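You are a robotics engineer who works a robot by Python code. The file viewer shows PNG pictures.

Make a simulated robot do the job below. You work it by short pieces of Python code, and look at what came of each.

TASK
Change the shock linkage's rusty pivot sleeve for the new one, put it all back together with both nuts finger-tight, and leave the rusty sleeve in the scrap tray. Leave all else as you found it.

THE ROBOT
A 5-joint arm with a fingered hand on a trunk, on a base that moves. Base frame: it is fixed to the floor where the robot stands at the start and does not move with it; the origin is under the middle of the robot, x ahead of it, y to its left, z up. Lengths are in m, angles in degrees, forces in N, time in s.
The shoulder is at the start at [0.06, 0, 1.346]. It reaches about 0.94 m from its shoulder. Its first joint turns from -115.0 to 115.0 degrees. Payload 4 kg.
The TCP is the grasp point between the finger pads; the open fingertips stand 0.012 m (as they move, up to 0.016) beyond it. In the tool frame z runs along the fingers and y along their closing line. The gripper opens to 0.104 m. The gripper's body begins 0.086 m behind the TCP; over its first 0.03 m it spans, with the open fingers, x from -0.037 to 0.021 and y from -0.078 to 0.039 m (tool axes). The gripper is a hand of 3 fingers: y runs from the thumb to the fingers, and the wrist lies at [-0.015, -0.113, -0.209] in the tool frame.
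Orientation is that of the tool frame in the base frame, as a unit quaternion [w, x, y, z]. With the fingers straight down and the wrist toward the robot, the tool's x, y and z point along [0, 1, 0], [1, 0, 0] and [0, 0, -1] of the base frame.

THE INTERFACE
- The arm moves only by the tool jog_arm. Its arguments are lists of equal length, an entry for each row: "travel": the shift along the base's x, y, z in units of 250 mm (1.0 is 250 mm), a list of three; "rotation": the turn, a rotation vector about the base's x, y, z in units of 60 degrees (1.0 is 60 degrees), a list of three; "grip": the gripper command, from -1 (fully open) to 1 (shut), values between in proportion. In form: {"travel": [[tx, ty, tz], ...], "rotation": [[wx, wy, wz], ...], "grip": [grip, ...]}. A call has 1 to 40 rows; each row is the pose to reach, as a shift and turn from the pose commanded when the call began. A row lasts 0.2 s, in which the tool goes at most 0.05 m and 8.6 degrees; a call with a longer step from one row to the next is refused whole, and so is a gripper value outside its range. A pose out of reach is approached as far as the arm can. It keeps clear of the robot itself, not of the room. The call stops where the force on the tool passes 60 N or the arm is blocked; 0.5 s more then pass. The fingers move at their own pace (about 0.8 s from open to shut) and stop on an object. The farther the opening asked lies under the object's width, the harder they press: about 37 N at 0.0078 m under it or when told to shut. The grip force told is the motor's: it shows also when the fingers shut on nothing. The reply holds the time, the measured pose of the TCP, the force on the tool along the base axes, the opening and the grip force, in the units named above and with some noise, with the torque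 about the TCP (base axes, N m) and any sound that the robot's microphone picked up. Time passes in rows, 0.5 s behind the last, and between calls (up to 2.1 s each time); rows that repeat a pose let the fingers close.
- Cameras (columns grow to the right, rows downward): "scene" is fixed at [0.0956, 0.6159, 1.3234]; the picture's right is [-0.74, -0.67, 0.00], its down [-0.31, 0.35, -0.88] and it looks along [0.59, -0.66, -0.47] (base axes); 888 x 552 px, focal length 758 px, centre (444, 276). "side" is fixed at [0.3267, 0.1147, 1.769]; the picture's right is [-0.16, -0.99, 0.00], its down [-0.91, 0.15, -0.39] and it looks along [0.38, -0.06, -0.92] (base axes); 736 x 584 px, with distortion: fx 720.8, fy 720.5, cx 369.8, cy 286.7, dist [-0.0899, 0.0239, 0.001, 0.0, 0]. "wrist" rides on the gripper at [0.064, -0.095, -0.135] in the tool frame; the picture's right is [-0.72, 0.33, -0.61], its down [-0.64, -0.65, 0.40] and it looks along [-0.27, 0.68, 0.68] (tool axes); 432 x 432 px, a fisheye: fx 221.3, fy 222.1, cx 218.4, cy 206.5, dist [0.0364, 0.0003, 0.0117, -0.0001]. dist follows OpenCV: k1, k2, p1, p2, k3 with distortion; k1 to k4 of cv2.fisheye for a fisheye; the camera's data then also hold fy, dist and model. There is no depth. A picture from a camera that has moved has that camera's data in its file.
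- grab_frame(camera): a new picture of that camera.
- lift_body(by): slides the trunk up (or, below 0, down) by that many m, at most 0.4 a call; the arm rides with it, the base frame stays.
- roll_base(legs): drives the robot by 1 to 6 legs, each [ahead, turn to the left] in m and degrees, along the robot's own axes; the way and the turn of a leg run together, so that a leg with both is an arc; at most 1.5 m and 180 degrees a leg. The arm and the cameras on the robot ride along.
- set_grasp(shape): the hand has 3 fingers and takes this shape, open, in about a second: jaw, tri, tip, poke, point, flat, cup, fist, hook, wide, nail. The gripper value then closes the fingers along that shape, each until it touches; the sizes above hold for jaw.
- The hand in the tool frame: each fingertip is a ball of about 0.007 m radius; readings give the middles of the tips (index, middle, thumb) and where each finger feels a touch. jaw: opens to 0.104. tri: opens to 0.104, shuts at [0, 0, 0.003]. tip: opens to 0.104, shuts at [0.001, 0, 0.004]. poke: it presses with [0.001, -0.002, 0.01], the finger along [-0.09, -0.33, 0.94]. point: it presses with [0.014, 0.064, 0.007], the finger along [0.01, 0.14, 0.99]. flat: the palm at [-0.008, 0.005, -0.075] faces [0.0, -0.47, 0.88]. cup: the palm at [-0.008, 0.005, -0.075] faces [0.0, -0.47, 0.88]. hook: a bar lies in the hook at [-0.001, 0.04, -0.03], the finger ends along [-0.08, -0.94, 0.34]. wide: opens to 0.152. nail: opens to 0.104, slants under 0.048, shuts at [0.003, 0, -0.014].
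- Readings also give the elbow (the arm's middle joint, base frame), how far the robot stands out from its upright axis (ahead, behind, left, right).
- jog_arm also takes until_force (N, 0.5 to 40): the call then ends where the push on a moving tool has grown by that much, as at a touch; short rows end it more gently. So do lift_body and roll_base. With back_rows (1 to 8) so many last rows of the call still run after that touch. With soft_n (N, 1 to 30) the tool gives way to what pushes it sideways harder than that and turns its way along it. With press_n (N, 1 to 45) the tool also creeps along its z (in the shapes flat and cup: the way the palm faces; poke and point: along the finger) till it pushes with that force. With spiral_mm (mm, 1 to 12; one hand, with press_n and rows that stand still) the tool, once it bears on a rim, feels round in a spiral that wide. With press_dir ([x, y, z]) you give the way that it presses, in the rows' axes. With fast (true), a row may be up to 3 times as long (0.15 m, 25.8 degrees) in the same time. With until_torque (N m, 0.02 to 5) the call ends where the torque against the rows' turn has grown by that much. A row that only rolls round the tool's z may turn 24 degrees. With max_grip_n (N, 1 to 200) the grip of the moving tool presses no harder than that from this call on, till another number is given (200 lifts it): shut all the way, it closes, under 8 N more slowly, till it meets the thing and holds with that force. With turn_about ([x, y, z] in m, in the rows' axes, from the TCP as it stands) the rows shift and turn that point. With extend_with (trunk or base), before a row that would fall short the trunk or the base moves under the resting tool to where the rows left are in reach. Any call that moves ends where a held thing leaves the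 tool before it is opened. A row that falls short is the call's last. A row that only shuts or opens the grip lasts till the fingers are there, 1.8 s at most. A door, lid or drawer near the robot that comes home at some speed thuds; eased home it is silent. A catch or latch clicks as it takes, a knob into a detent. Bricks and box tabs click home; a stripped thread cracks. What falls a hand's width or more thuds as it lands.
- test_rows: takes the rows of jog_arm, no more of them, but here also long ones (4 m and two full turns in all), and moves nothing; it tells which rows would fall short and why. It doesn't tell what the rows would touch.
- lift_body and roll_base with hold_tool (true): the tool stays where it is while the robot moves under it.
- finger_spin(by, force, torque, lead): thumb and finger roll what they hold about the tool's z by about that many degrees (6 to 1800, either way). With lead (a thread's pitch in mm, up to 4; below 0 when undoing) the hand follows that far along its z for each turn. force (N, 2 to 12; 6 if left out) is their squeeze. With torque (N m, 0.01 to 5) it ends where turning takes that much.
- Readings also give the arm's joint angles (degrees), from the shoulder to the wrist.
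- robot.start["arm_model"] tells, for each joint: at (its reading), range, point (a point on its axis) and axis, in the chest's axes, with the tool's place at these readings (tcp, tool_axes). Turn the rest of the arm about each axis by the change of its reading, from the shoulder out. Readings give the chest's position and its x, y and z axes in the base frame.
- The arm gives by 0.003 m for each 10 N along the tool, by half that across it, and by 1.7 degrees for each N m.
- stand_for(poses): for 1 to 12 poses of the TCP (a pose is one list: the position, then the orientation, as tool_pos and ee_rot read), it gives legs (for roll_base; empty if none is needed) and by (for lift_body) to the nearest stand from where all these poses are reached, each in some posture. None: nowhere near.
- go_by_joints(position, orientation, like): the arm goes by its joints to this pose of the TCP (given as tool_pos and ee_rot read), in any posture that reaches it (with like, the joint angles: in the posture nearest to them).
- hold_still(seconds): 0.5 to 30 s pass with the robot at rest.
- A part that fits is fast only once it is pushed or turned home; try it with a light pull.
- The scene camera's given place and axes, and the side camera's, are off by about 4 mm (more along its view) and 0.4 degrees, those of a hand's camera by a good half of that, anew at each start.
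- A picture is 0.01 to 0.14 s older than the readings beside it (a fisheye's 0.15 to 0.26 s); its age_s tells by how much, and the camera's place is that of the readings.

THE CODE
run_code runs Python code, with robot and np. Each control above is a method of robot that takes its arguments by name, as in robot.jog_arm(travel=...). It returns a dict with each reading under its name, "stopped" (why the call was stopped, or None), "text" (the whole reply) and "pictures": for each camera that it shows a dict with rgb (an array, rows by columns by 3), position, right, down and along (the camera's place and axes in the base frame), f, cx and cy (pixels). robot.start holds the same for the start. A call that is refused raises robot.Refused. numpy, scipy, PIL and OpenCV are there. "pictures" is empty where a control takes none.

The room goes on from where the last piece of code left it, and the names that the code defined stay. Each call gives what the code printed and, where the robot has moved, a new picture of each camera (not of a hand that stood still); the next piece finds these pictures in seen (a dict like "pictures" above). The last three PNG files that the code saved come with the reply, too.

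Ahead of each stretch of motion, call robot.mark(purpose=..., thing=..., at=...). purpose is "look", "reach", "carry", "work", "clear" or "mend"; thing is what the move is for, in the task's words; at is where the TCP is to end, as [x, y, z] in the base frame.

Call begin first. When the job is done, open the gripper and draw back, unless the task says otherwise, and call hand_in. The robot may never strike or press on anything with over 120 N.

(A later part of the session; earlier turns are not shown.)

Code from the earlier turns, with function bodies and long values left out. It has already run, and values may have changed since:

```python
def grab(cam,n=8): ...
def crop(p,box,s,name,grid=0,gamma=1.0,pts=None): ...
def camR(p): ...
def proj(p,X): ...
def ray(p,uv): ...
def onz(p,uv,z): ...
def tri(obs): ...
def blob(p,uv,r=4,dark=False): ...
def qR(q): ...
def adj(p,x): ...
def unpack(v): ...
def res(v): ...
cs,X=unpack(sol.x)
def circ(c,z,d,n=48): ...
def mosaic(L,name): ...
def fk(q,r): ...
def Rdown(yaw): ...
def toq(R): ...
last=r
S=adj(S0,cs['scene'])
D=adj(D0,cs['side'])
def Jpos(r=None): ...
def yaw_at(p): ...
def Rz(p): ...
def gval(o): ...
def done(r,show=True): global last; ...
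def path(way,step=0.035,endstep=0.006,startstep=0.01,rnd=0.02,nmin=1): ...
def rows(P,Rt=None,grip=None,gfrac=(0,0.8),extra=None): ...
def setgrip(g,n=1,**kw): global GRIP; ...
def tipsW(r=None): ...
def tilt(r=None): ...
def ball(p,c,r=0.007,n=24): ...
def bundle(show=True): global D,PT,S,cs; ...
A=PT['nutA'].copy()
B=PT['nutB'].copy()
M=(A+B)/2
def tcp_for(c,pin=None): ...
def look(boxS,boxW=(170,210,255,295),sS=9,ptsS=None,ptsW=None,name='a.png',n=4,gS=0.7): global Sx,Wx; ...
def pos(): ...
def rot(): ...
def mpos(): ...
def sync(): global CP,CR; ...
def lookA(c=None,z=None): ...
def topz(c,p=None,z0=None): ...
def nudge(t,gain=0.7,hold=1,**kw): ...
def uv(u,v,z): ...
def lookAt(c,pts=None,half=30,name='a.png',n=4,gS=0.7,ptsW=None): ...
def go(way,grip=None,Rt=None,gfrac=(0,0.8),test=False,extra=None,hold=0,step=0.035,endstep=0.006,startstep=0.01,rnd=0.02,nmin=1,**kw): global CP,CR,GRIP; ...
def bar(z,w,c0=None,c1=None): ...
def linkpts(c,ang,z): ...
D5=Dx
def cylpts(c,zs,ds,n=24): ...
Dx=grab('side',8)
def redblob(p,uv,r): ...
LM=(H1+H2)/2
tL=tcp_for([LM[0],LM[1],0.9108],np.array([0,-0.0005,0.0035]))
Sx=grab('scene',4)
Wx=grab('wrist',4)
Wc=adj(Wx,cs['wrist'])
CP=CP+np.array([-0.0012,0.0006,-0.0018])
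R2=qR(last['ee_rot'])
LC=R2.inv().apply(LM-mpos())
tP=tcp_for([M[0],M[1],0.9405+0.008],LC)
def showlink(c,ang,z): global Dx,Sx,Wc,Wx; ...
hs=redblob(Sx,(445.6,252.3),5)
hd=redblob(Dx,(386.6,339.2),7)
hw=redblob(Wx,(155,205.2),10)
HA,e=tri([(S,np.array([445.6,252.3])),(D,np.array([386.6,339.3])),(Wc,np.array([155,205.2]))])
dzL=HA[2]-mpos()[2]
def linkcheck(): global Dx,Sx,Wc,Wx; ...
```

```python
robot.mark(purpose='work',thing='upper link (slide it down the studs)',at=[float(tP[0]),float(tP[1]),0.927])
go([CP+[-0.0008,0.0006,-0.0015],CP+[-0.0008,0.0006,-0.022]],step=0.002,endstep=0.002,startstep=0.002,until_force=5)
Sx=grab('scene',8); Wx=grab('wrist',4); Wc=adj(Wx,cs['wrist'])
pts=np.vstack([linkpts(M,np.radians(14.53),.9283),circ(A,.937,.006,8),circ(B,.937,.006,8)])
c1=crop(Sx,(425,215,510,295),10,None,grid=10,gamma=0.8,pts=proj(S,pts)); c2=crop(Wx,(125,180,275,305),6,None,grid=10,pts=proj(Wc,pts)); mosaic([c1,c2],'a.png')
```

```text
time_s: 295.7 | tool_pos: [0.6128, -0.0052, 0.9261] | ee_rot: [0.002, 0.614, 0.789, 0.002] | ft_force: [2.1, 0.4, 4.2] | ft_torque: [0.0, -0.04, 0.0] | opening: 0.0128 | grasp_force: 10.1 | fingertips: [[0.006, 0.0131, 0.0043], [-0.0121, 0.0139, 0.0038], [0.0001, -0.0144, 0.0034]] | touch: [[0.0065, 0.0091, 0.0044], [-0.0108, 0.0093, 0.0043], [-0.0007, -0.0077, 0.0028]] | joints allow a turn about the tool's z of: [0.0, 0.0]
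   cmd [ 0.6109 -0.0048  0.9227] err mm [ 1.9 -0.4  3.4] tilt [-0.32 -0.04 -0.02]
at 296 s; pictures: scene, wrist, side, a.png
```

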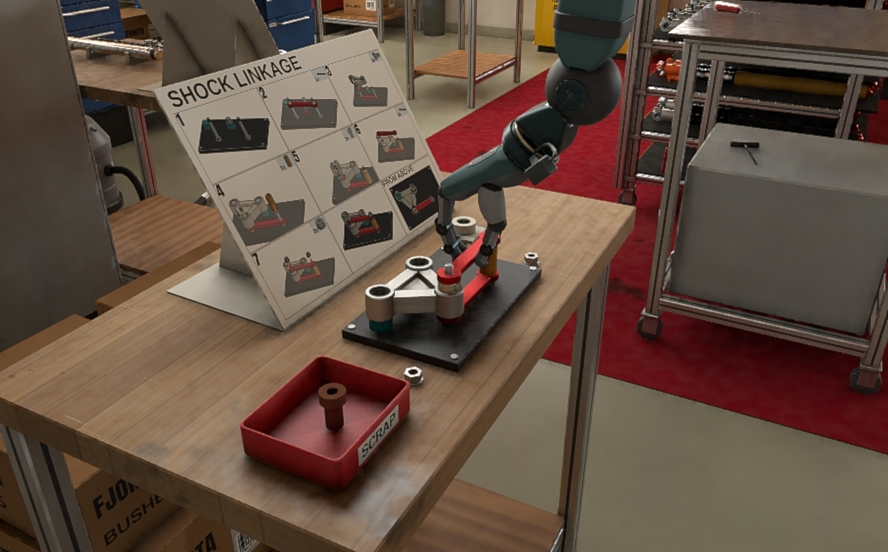

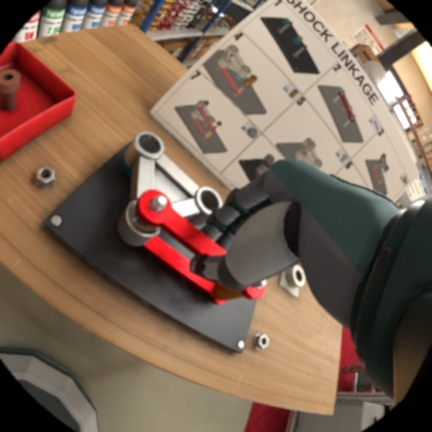

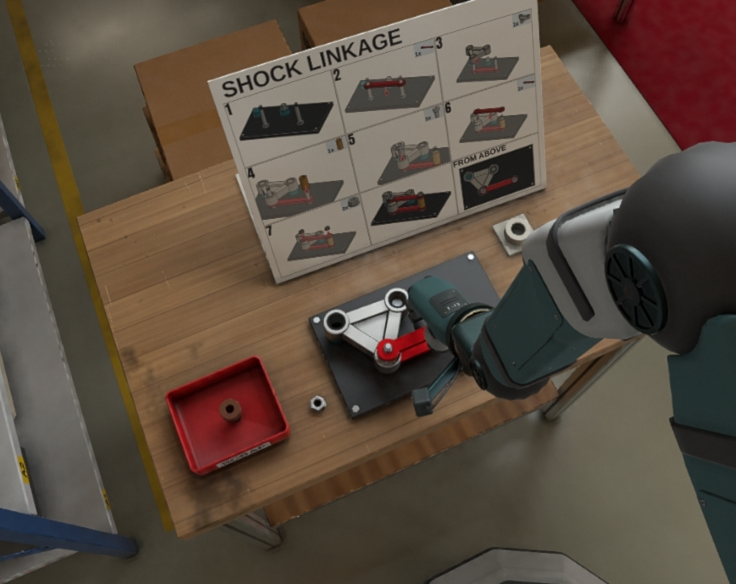

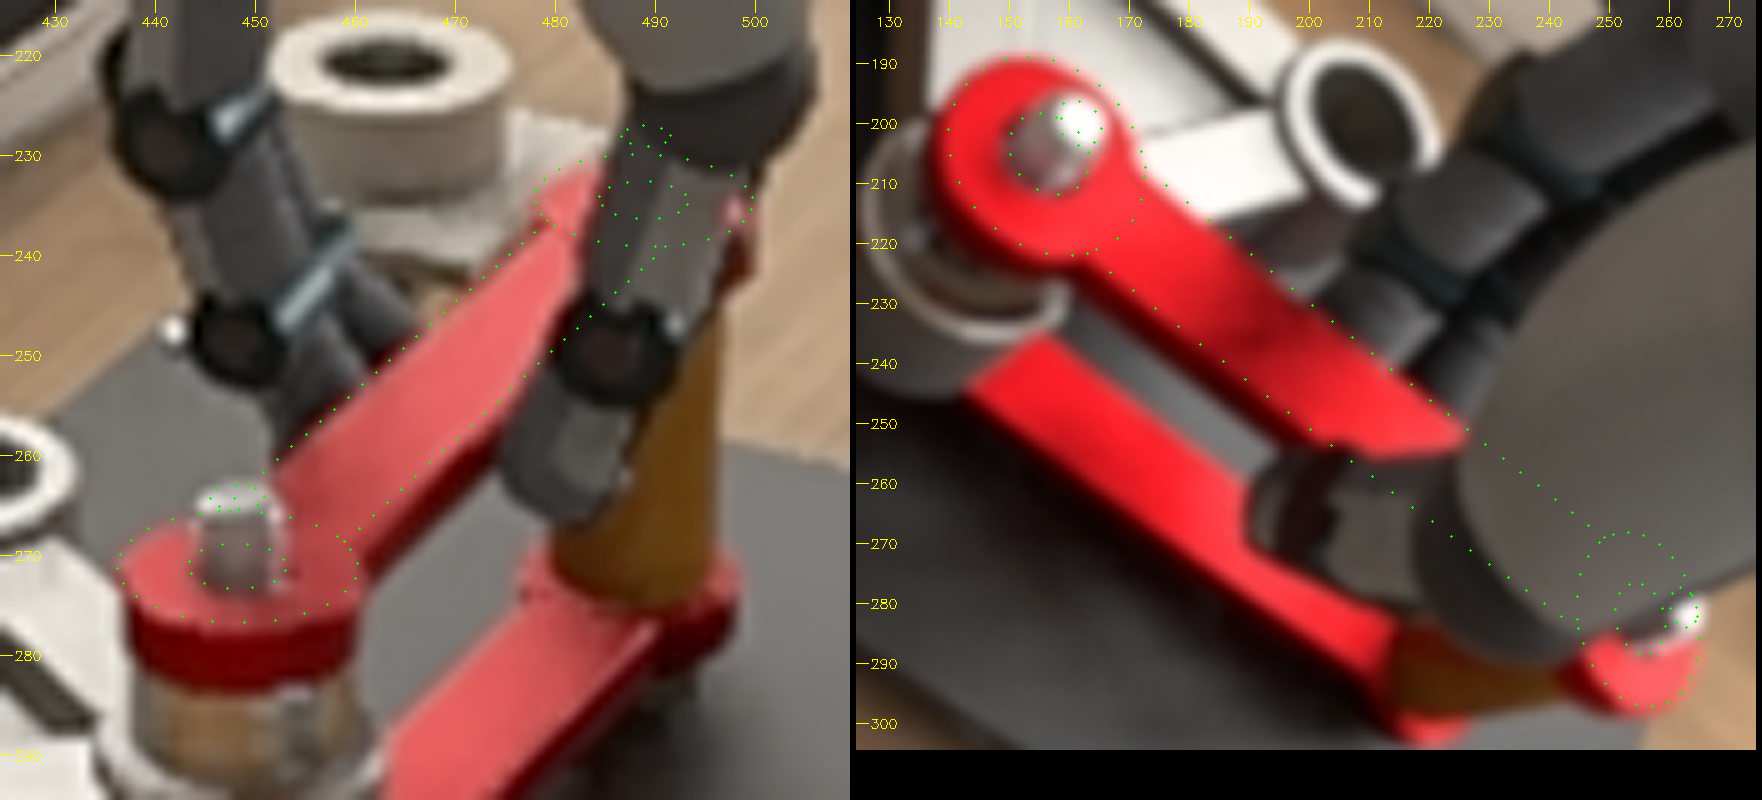

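```python
Sx=grab('scene',8); Dx=grab('side',8)
nb_s=blob(Sx,(531,256),3,True); nb_d=blob(Dx,(534.3,317),4,True)
na_s=blob(Sx,(413.5,372),4,True); na_d=blob(Dx,(318,403),4,True)
NB,e=tri([(S,nb_s),(D,nb_d)]); print(nb_s,nb_d,NB,e)
NA,e=tri([(S,na_s),(D,na_d)]); print(na_s,na_d,NA,e)
mosaic([crop(Sx,(515,242,548,272),12,None,pts=proj(S,circ(NB,NB[2],.0185,12))),crop(Dx,(518,302,550,332),12,None,pts=proj(D,circ(NB,NB[2],.0185,12))),crop(Sx,(398,360,430,390),12,None,pts=proj(S,circ(NA,NA[2],.0185,12))),crop(Dx,(302,388,334,418),12,None,pts=proj(D,circ(NA,NA[2],.0185,12)))],'b.png')
robot.mark(purpose='clear',thing='upper link (let go)',at=uv(0.582,-0.26,0.965).tolist())
setgrip(gval(0.030))
go([[CP[0],CP[1],0.968],uv(0.580,-0.275,0.968)],rnd=0.02,endstep=0.012,step=0.03)
r=done(robot.set_grasp(shape='tip')); GRIP=-1.0
tb=tcp_for([NB[0],NB[1],0.86],np.array([0.0003,-0.0008,0.0032])); print(tb)
robot.mark(purpose='reach',thing='right nut',at=[float(tb[0]),float(tb[1]),0.863])
go([[tb[0],tb[1],0.955],[tb[0],tb[1],0.877]],grip=gval(0.027),gfrac=(0,0.7),step=0.018,rnd=0.025,endstep=0.004,hold=3)
lookAt(NB,np.vstack([tipsW(),circ(NB,NB[2],0.0185,12),NB]))
```

```text
[530.8651 254.9264] [529.5069 317.9897] [ 0.6287 -0.1535  0.8641] [array([-0.8208, -0.1729]), array([0.5653, 0.6378])]
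[412.5254 371.4772] [317.0813 402.4741] [0.5622 0.1451 0.8589] [array([-0.0028, -0.0007]), array([0.0016, 0.0017])]
time_s: 296.8 | tool_pos: [0.6107, -0.0059, 0.9253] | ee_rot: [0.001, 0.614, 0.789, 0.001] | ft_force: [-0.1, -0.4, 0.0] | mean force: [0.43, -0.07, 1.26] | ft_torque: [-0.02, -0.03, -0.01] | opening: 0.0291 | grasp_force: 0.1 | fingertips: [[0.0061, 0.0214, 0.0038], [-0.011, 0.022, 0.0043], [-0.0004, -0.023, 0.0025]] | joints allow a turn about the tool's z of: [0.0, 0.0]
time_s: 298.6 | tool_pos: [0.6316, -0.1207, 0.9686] | ee_rot: [0.0, 0.706, 0.708, 0.002] | ft_force: [-0.2, 0.6, 0.0] | ft_torque: [0.0, -0.03, 0.04] | opening: 0.0291 | grasp_force: 0.0 | fingertips: [[0.0061, 0.0214, 0.0038], [-0.011, 0.022, 0.0043], [-0.0004, -0.023, 0.0025]] | joints allow a turn about the tool's z of: [0.0, 0.0]
   cmd [ 0.6306 -0.1199  0.968 ] err mm [ 1.  -0.8  0.6] tilt [-0.16  0.16  0.39]
time_s: 299.5 | tool_pos: [0.6314, -0.1199, 0.9685] | ee_rot: [0.0, 0.706, 0.708, 0.001] | ft_force: [-0.8, 0.1, 0.2] | ft_torque: [0.02, -0.03, 0.01] | opening: 0.0986 | grasp_force: 0.1 | fingertips: [[0.0004, 0.0582, 0.002], [-0.0087, -0.004, -0.0424], [0.0004, -0.059, 0.0026]]
[ 0.6295 -0.1539  0.8632]
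time_s: 301.9 | tool_pos: [0.6296, -0.1521, 0.8778] | ee_rot: [0.0, 0.728, 0.686, 0.001] | ft_force: [-0.3, 0.3, -0.1] | mean force: [0.11, 0.12, -0.26] | ft_torque: [-0.03, 0.01, -0.01] | opening: 0.0238 | grasp_force: 0.1 | fingertips: [[-0.0001, 0.0198, 0.0045], [-0.0086, -0.0039, -0.0466], [-0.0001, -0.0203, 0.0035]] | joints allow a turn about the tool's z of: [0.0, 0.0]
   cmd [ 0.6295 -0.1539  0.877 ] err mm [0.1 1.8 0.8] tilt [-0.08  0.08  0.29]
at 302 s; pictures: scene, wrist, side, b.png, a.png
```

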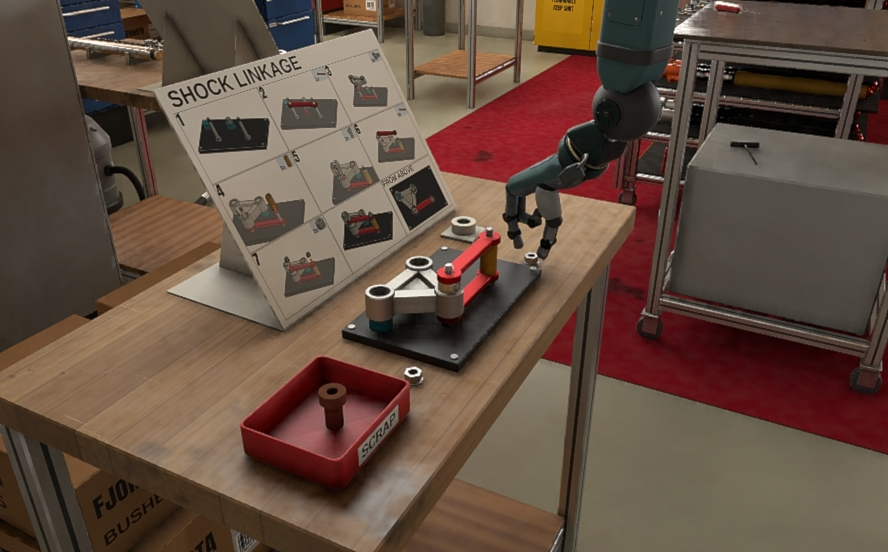

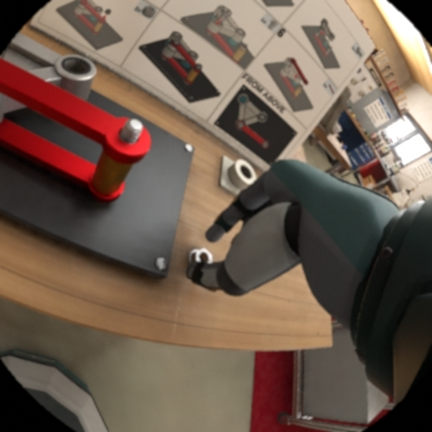

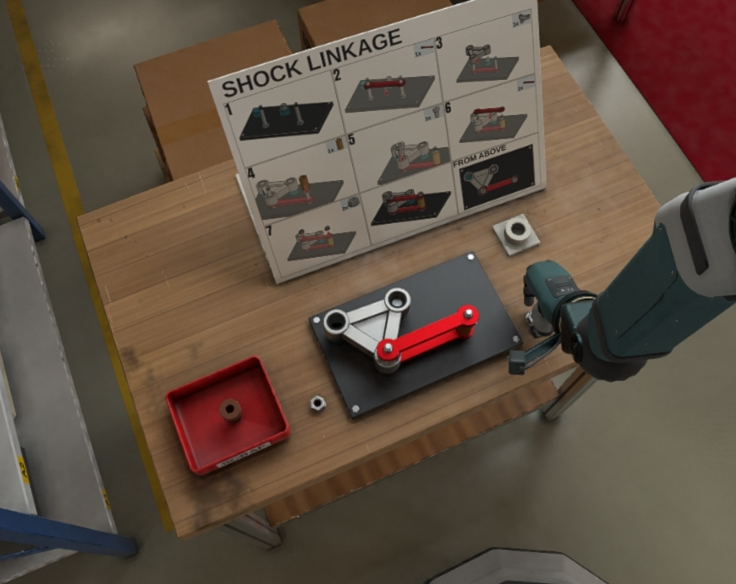

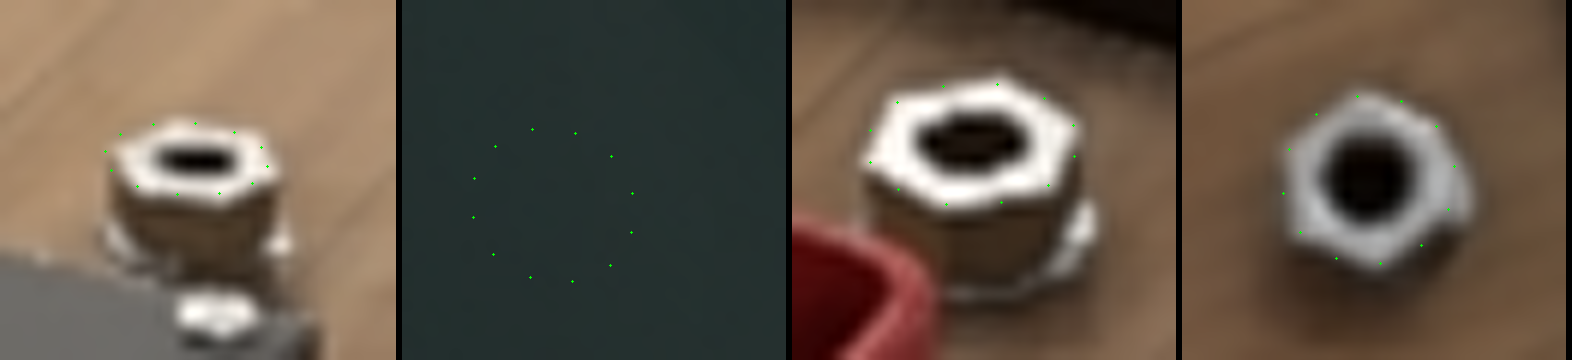

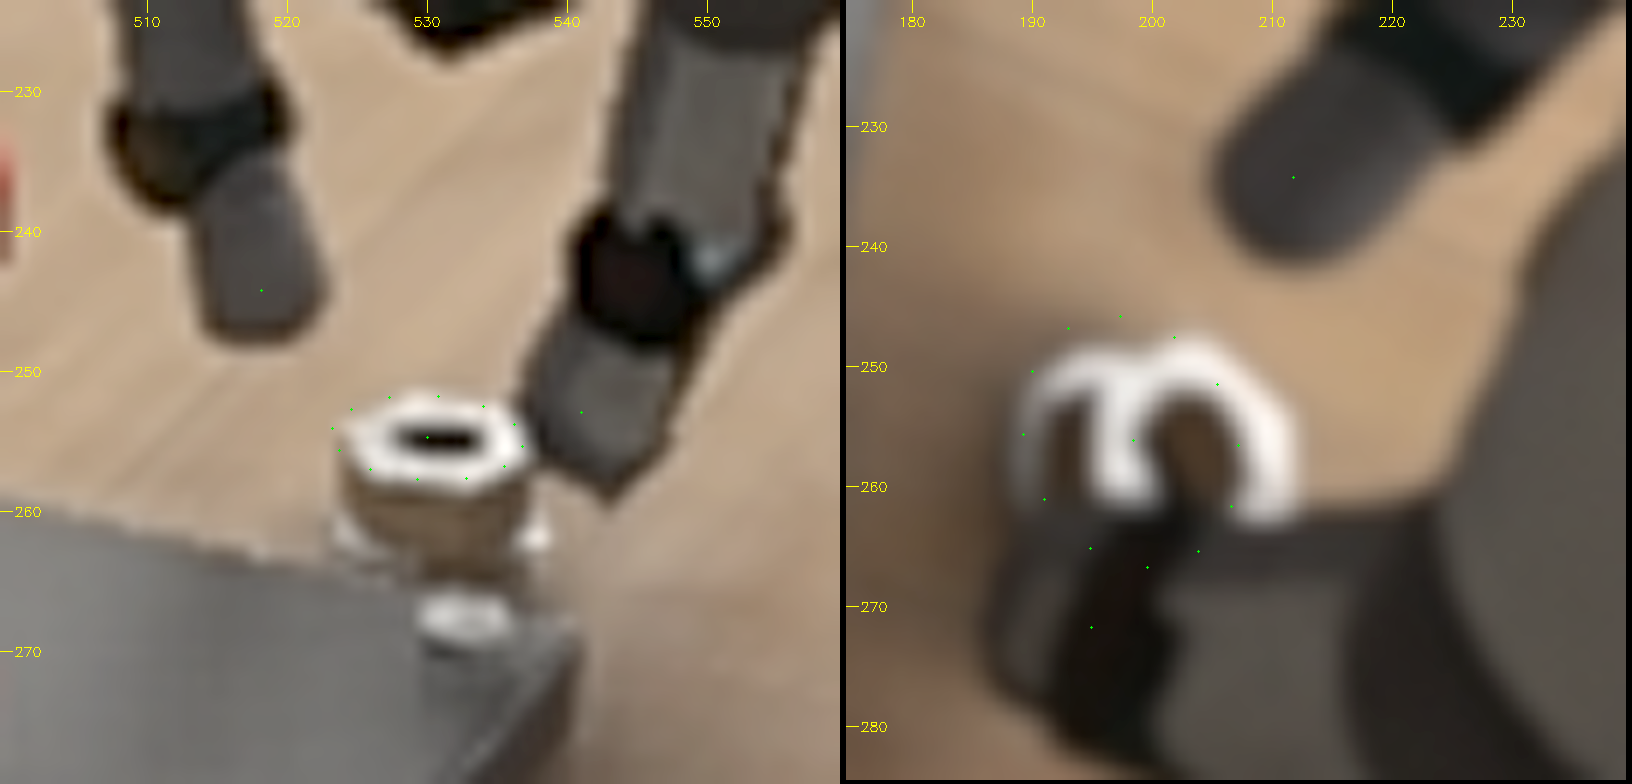

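```python
Wc=adj(Wx,cs['wrist'])
nb_d=blob(D5,(534.3,317),4,True); print(nb_d)
NB,e=tri([(S,np.array([530.9,254.9])),(D,nb_d),(Wc,np.array([203.3,257.0]))]); print(NB,np.round(e,2).tolist())
print(tri([(S,np.array([530.9,254.9])),(D,nb_d)]), onz(Wc,(203.3,257.0),0.860))
pts=np.vstack([circ(NB,NB[2],.0185,12),circ(NB,NB[2]-0.010,.021,24)])
mosaic([crop(Sx,(515,242,548,272),18,None,pts=proj(S,pts)),crop(D5,(518,302,550,332),18,None,pts=proj(D,pts)),crop(Wx,(183,240,218,272),17,None,pts=proj(Wc,pts))],'b.png')
```

```text
[534.308  315.9417]
[ 0.633  -0.161   0.8598] [[-0.34, -0.06], [-0.36, 0.05], [0.5, 0.8]]
(array([ 0.633 , -0.1616,  0.8595]), [array([-0.0714, -0.0148]), array([0.0495, 0.0554])]) [ 0.6333 -0.1601  0.86  ]
at 302 s; pictures: b.png
```

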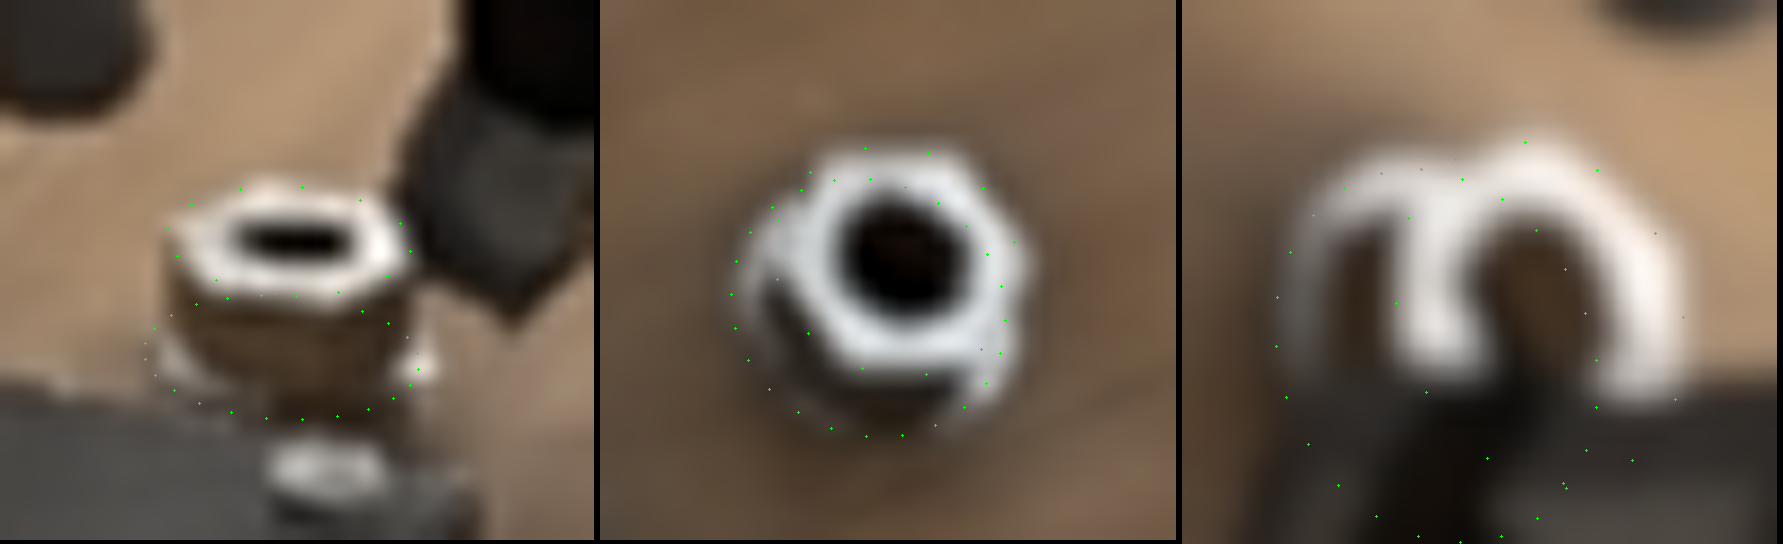

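```python
tb=tcp_for([0.6331,-0.1607,0.86],np.array([0.0003,-0.0006,0.0032])); print(tb)
robot.mark(purpose='reach',thing='right nut',at=[float(tb[0]),float(tb[1]),0.862])
go([[tb[0],tb[1]-0.0008,0.875],[tb[0],tb[1]-0.0008,0.857]],step=0.003,endstep=0.0015,startstep=0.003,rnd=0.003,until_force=2.5)
lookAt(NB,np.vstack([tipsW(),circ(NB,NB[2],0.0185,12),NB]))
print(tipsW())
```

```text
[ 0.6337 -0.161   0.8632]
time_s: 304.3 | tool_pos: [0.6345, -0.1619, 0.862] | ee_rot: [0.0, 0.735, 0.679, 0.001] | ft_force: [0.4, -1.4, 1.0] | ft_torque: [0.0, -0.05, 0.0] | opening: 0.0244 | grasp_force: 0.0 | fingertips: [[-0.0001, 0.0198, 0.0045], [-0.0086, -0.0039, -0.0466], [-0.0001, -0.0203, 0.0035]] | touch: [[0.0029, 0.0223, 0.0137], -, -] | joints allow a turn about the tool's z of: [0.0, 0.0] | stopped in row 9: the force on the tool changed by as much as was asked; the commanded pose now lies on the row's line, as far along as the tool got
   cmd [ 0.6337 -0.1618  0.862 ] err mm [ 0.8 -0.1  0. ] tilt [-0.08  0.08  0.32]
[[ 0.6542 -0.1636  0.8575]
 [ 0.6299 -0.1702  0.9086]
 [ 0.6143 -0.1604  0.8585]]
at 304 s; pictures: scene, wrist, side, a.png
```

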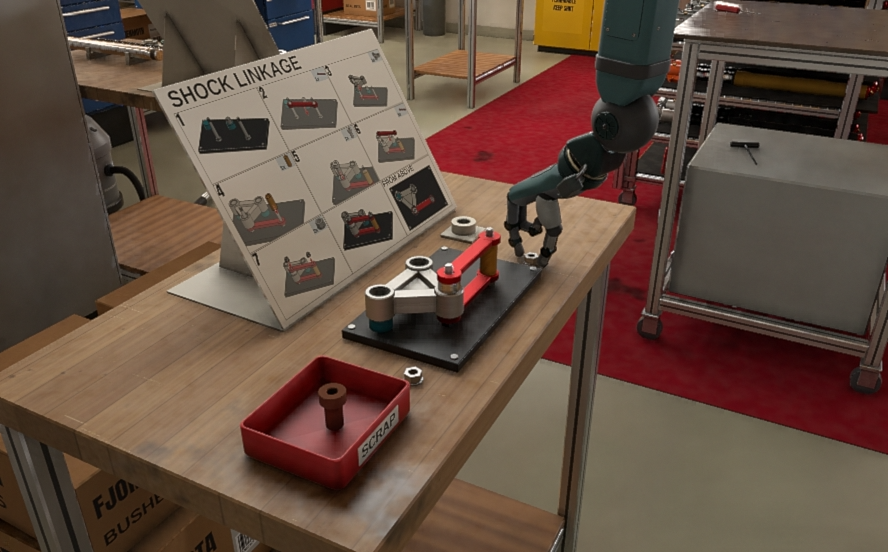

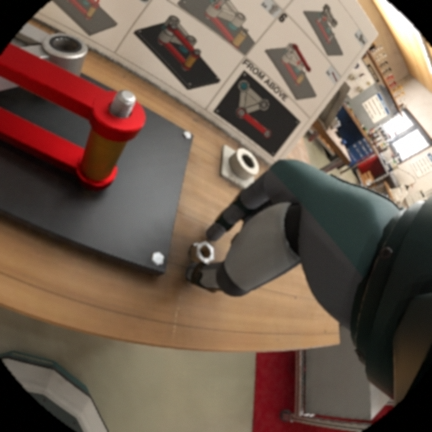

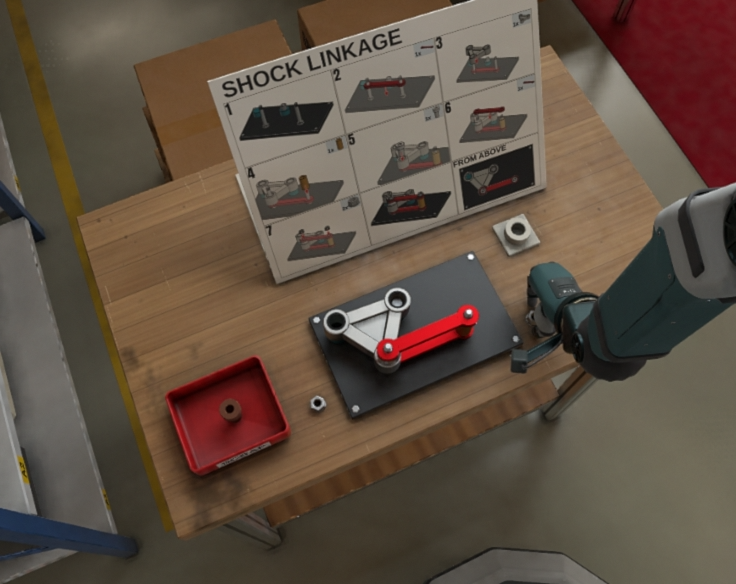

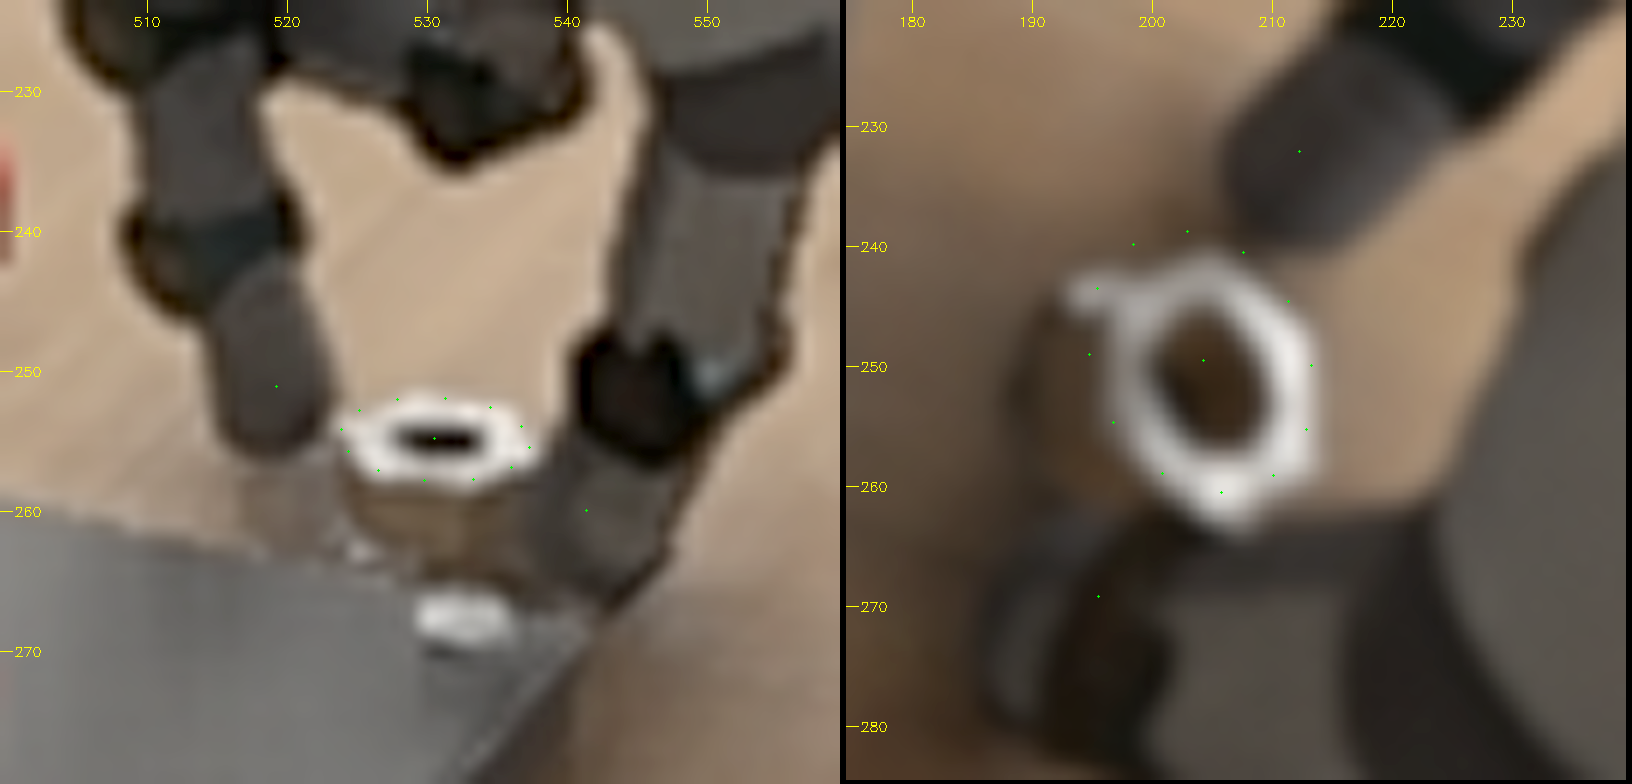

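```python
cp0=CP.copy()
r=robot.jog_arm(travel=[[0,0,0]],rotation=[[0,0,0]],grip=[1.0],max_grip_n=4,press_n=1.5); GRIP=1.0; done(r)
CP[2]=mpos()[2]
robot.mark(purpose='carry',thing='right nut (onto its stud)',at=[0.6265,-0.0584,0.946])
go([CP+[0,0,0.02]],step=0.008,endstep=0.008,startstep=0.003,hold=1)
lookAt(mpos(),np.vstack([tipsW(),circ(mpos(),mpos()[2]-0.002,0.0185,12)]))
```

```text
time_s: 305.6 | tool_pos: [0.6335, -0.1607, 0.8624] | ee_rot: [0.0, 0.734, 0.679, 0.001] | ft_force: [-0.8, -0.2, 1.3] | ft_torque: [-0.01, 0.0, 0.01] | opening: 0.0125 | grasp_force: 3.5 | fingertips: [[0.0009, 0.0133, 0.004], [-0.009, -0.0031, -0.0522], [-0.0003, -0.016, 0.0028]] | touch: [[0.0002, 0.0073, 0.0042], -, [-0.0004, -0.0097, 0.0039]] | joints allow a turn about the tool's z of: [0.0, 0.0]
time_s: 306.8 | tool_pos: [0.6334, -0.1605, 0.8837] | ee_rot: [0.0, 0.734, 0.679, 0.001] | ft_force: [0.4, 0.4, 0.4] | ft_torque: [-0.03, 0.03, 0.01] | opening: 0.0128 | grasp_force: 4.6 | fingertips: [[0.0002, 0.0124, 0.0033], [-0.0091, -0.0025, -0.0547], [-0.0003, -0.016, 0.0028]] | touch: [[0.0015, 0.0077, 0.0034], -, [0.0001, -0.0094, 0.0027]] | joints allow a turn about the tool's z of: [0.0, 0.0]
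   cmd [ 0.6337 -0.1618  0.8824] err mm [-0.3  1.3  1.3] tilt [-0.08  0.08  0.4 ]
at 307 s; pictures: scene, wrist, side, a.png
```

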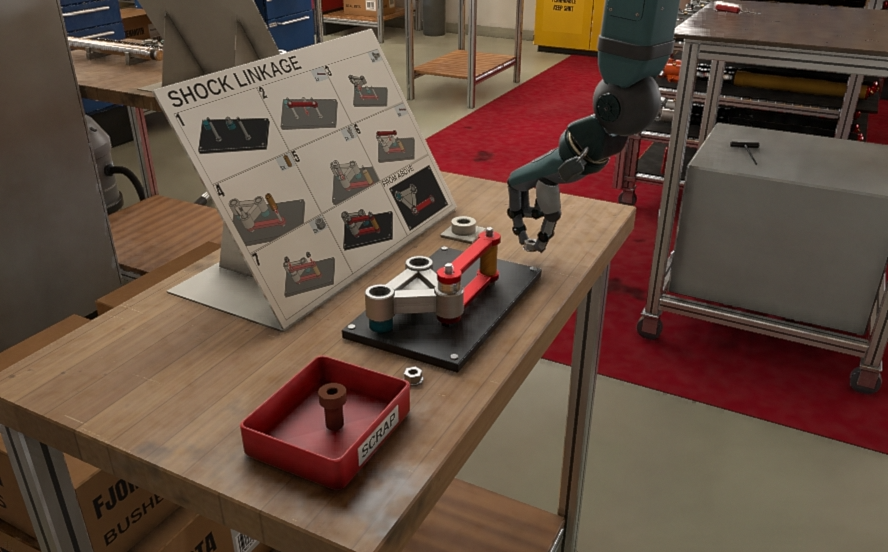

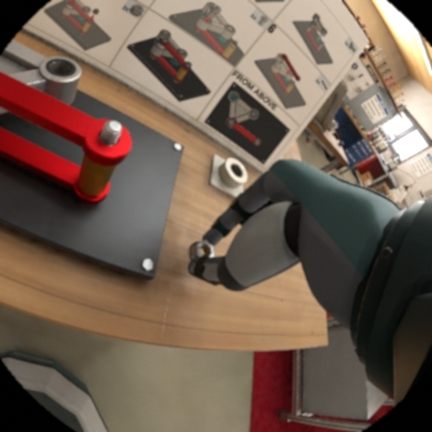

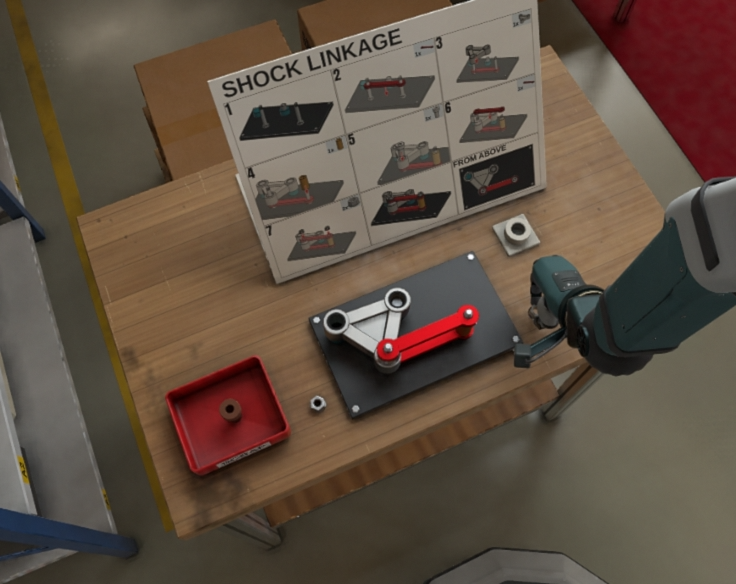

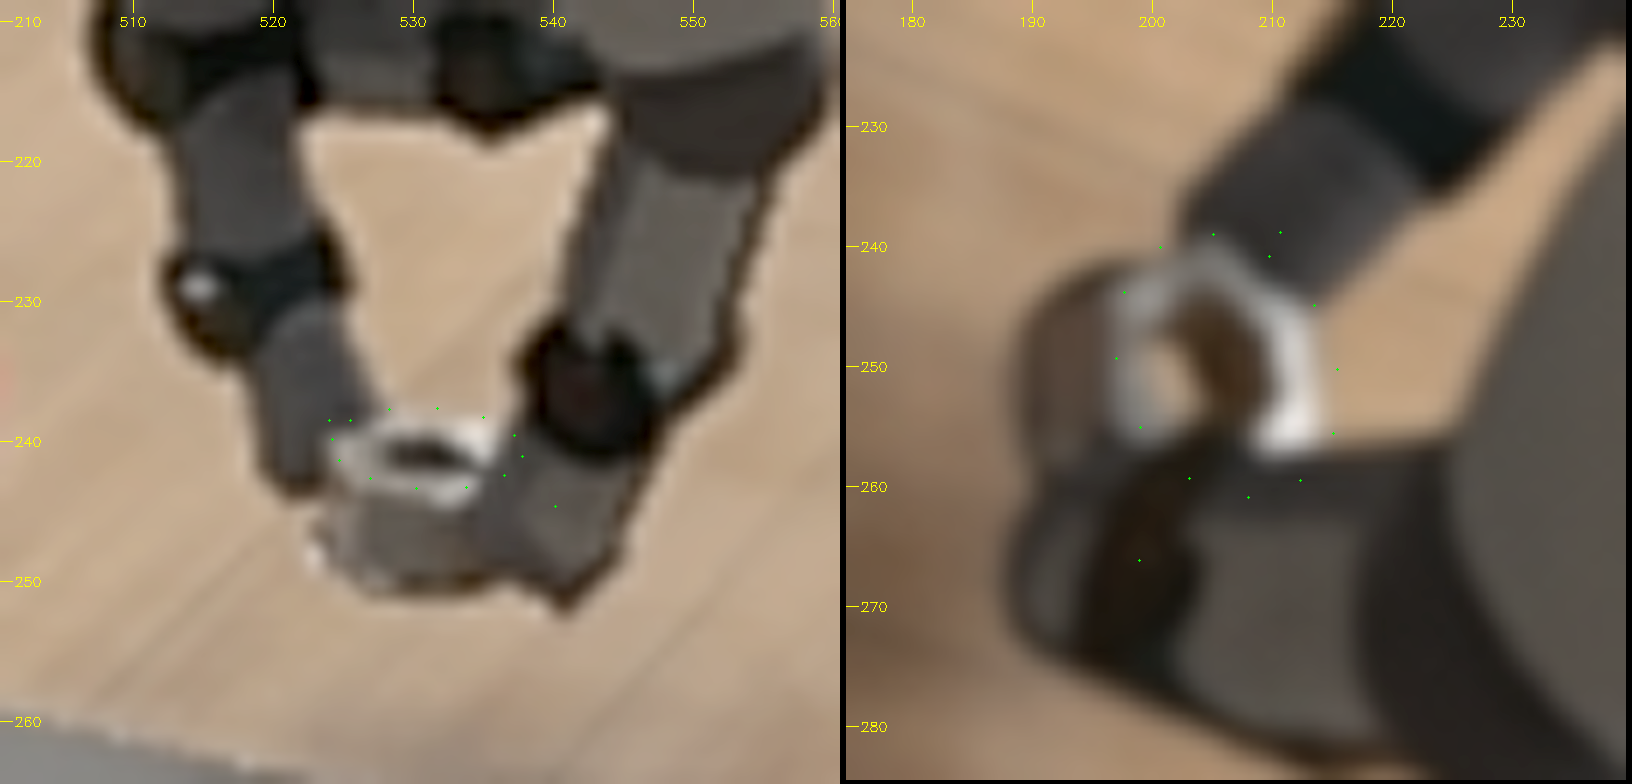

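```python
CP=CP+np.array([-0.0002,0.0008,0.0008])
nt=np.array([0.001,-0.0015,0.0025])
tn=tcp_for([B[0],B[1],0.9505],nt); print(tn)
go([[CP[0],CP[1]+0.005,0.966],[tn[0],tn[1],0.967],tn],step=0.025,rnd=0.03,endstep=0.003,hold=3)
def nutcheck(c,zt):
    global Sx,Wx,Dx,Wc
    Sx=grab('scene',8); Wx=grab('wrist',8); Dx=grab('side',4); Wc=adj(Wx,cs['wrist'])
    pts=np.vstack([circ(c,zt,.0185,12),circ(c,zt,.010,12),circ(c,zt-0.010,.021,24),circ(c,.937,.006,8)])
    u,v=proj(S,[c[0],c[1],zt-0.006])[0]; u=int(u); v=int(v)
    c1=crop(Sx,(u-22,v-20,u+22,v+24),18,None,grid=10,gamma=0.8,pts=proj(S,pts)); c2=crop(Wx,(180,230,224,274),18,None,grid=10,gamma=0.8,pts=proj(Wc,pts)); mosaic([c1,c2],'a.png')
nutcheck(B,mpos()[2]-0.0025)
```

```text
[ 0.6276 -0.059   0.953 ]
time_s: 309.4 | tool_pos: [0.6294, -0.0591, 0.9523] | ee_rot: [0.0, 0.659, 0.752, 0.001] | ft_force: [-0.9, 0.3, -0.1] | mean force: [0.1, -0.07, -0.2] | ft_torque: [-0.01, -0.01, 0.0] | opening: 0.0134 | grasp_force: 4.1 | fingertips: [[0.0002, 0.0124, 0.0033], [-0.0091, -0.0025, -0.0547], [-0.0003, -0.016, 0.0028]] | touch: [[0.0002, 0.0073, 0.0041], -, [0.0004, -0.0092, 0.003]] | joints allow a turn about the tool's z of: [0.0, 0.0]
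   cmd [ 0.6276 -0.059   0.953 ] err mm [ 1.8 -0.1 -0.7] tilt [-0.09  0.08  0.15]
at 309 s; pictures: scene, wrist, side, a.png
```

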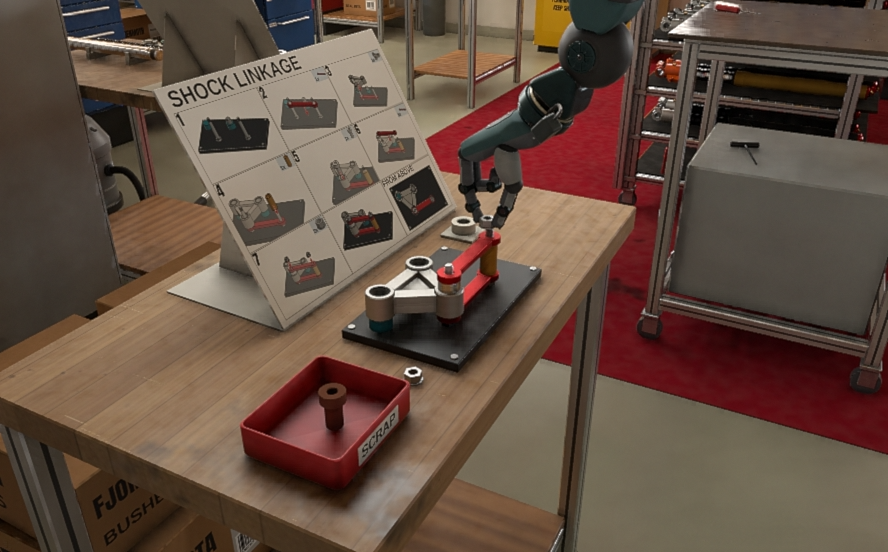

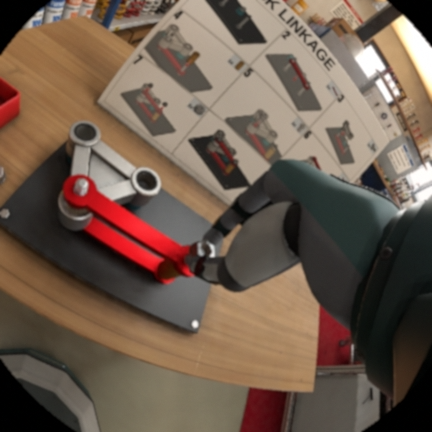

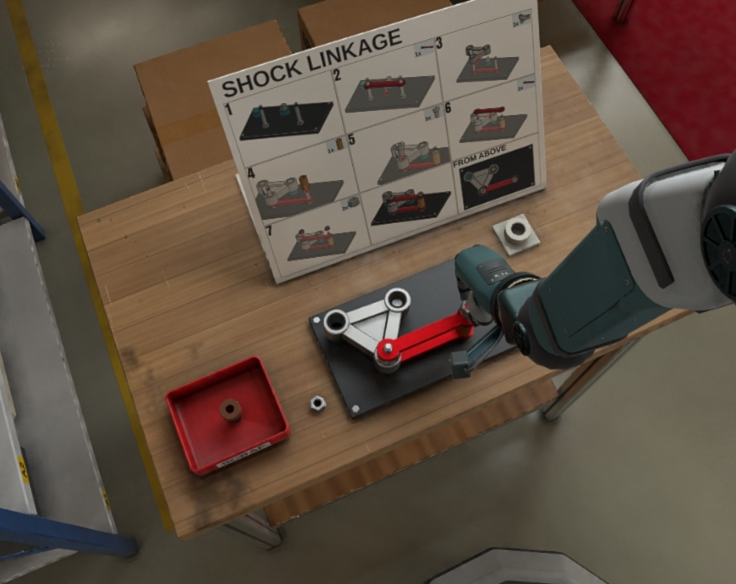

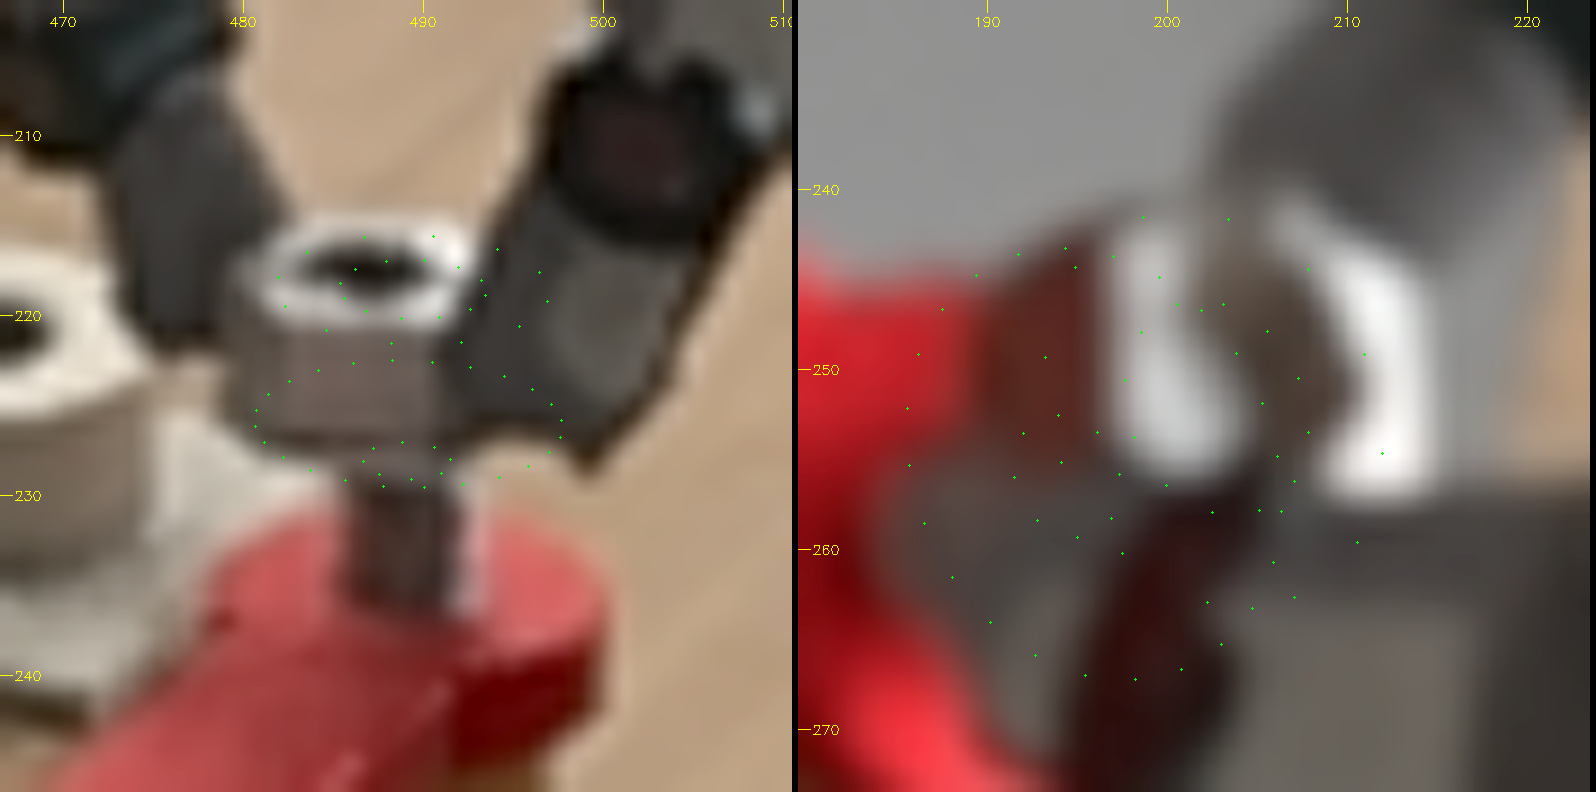

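```python
Hn,e=tri([(S,np.array([486.7,217.4])),(Wc,np.array([205.2,250.3]))]); print(Hn,np.round(e,2).tolist(),Hn-B)
for z in (0.949,0.950,0.951): print(z,(onz(S,(486.7,217.4),z)-B)[:2]*1000,(onz(Wc,(205.2,250.3),z)-B)[:2]*1000)
d=(Hn-B); d[2]=0
go([CP-d*np.array([1.1,1,0])+[0,0,-0.001]],step=0.002,endstep=0.002,startstep=0.002,hold=3)
nutcheck(B,mpos()[2]-0.0025)
```

```text
[ 0.63   -0.0589  0.9495] [[0.54, 0.32], [0.33, -0.87]] [ 0.0041 -0.0008  0.0111]
0.949 [ 5.8854 -1.9629] [ 3.5597 -1.1119]
0.95 [ 4.4652 -0.1765] [ 2.8333 -0.7601]
0.951 [3.045  1.6099] [ 2.1068 -0.4084]
time_s: 310.7 | tool_pos: [0.624, -0.0584, 0.9527] | ee_rot: [-0.001, 0.659, 0.752, 0.001] | ft_force: [0.0, 0.0, 0.5] | mean force: [-0.14, -0.26, -0.03] | ft_torque: [0.01, -0.03, -0.03] | opening: 0.0134 | grasp_force: 4.0 | fingertips: [[0.0002, 0.0124, 0.0033], [-0.0091, -0.0025, -0.0547], [-0.0003, -0.016, 0.0028]] | touch: [[0.0007, 0.008, 0.0049], -, [-0.0001, -0.009, 0.0023]] | joints allow a turn about the tool's z of: [0.0, 0.0]
   cmd [ 0.6231 -0.0582  0.952 ] err mm [ 0.9 -0.2  0.7] tilt [-0.01  0.16  0.32]
at 311 s; pictures: scene, wrist, side, a.png
```

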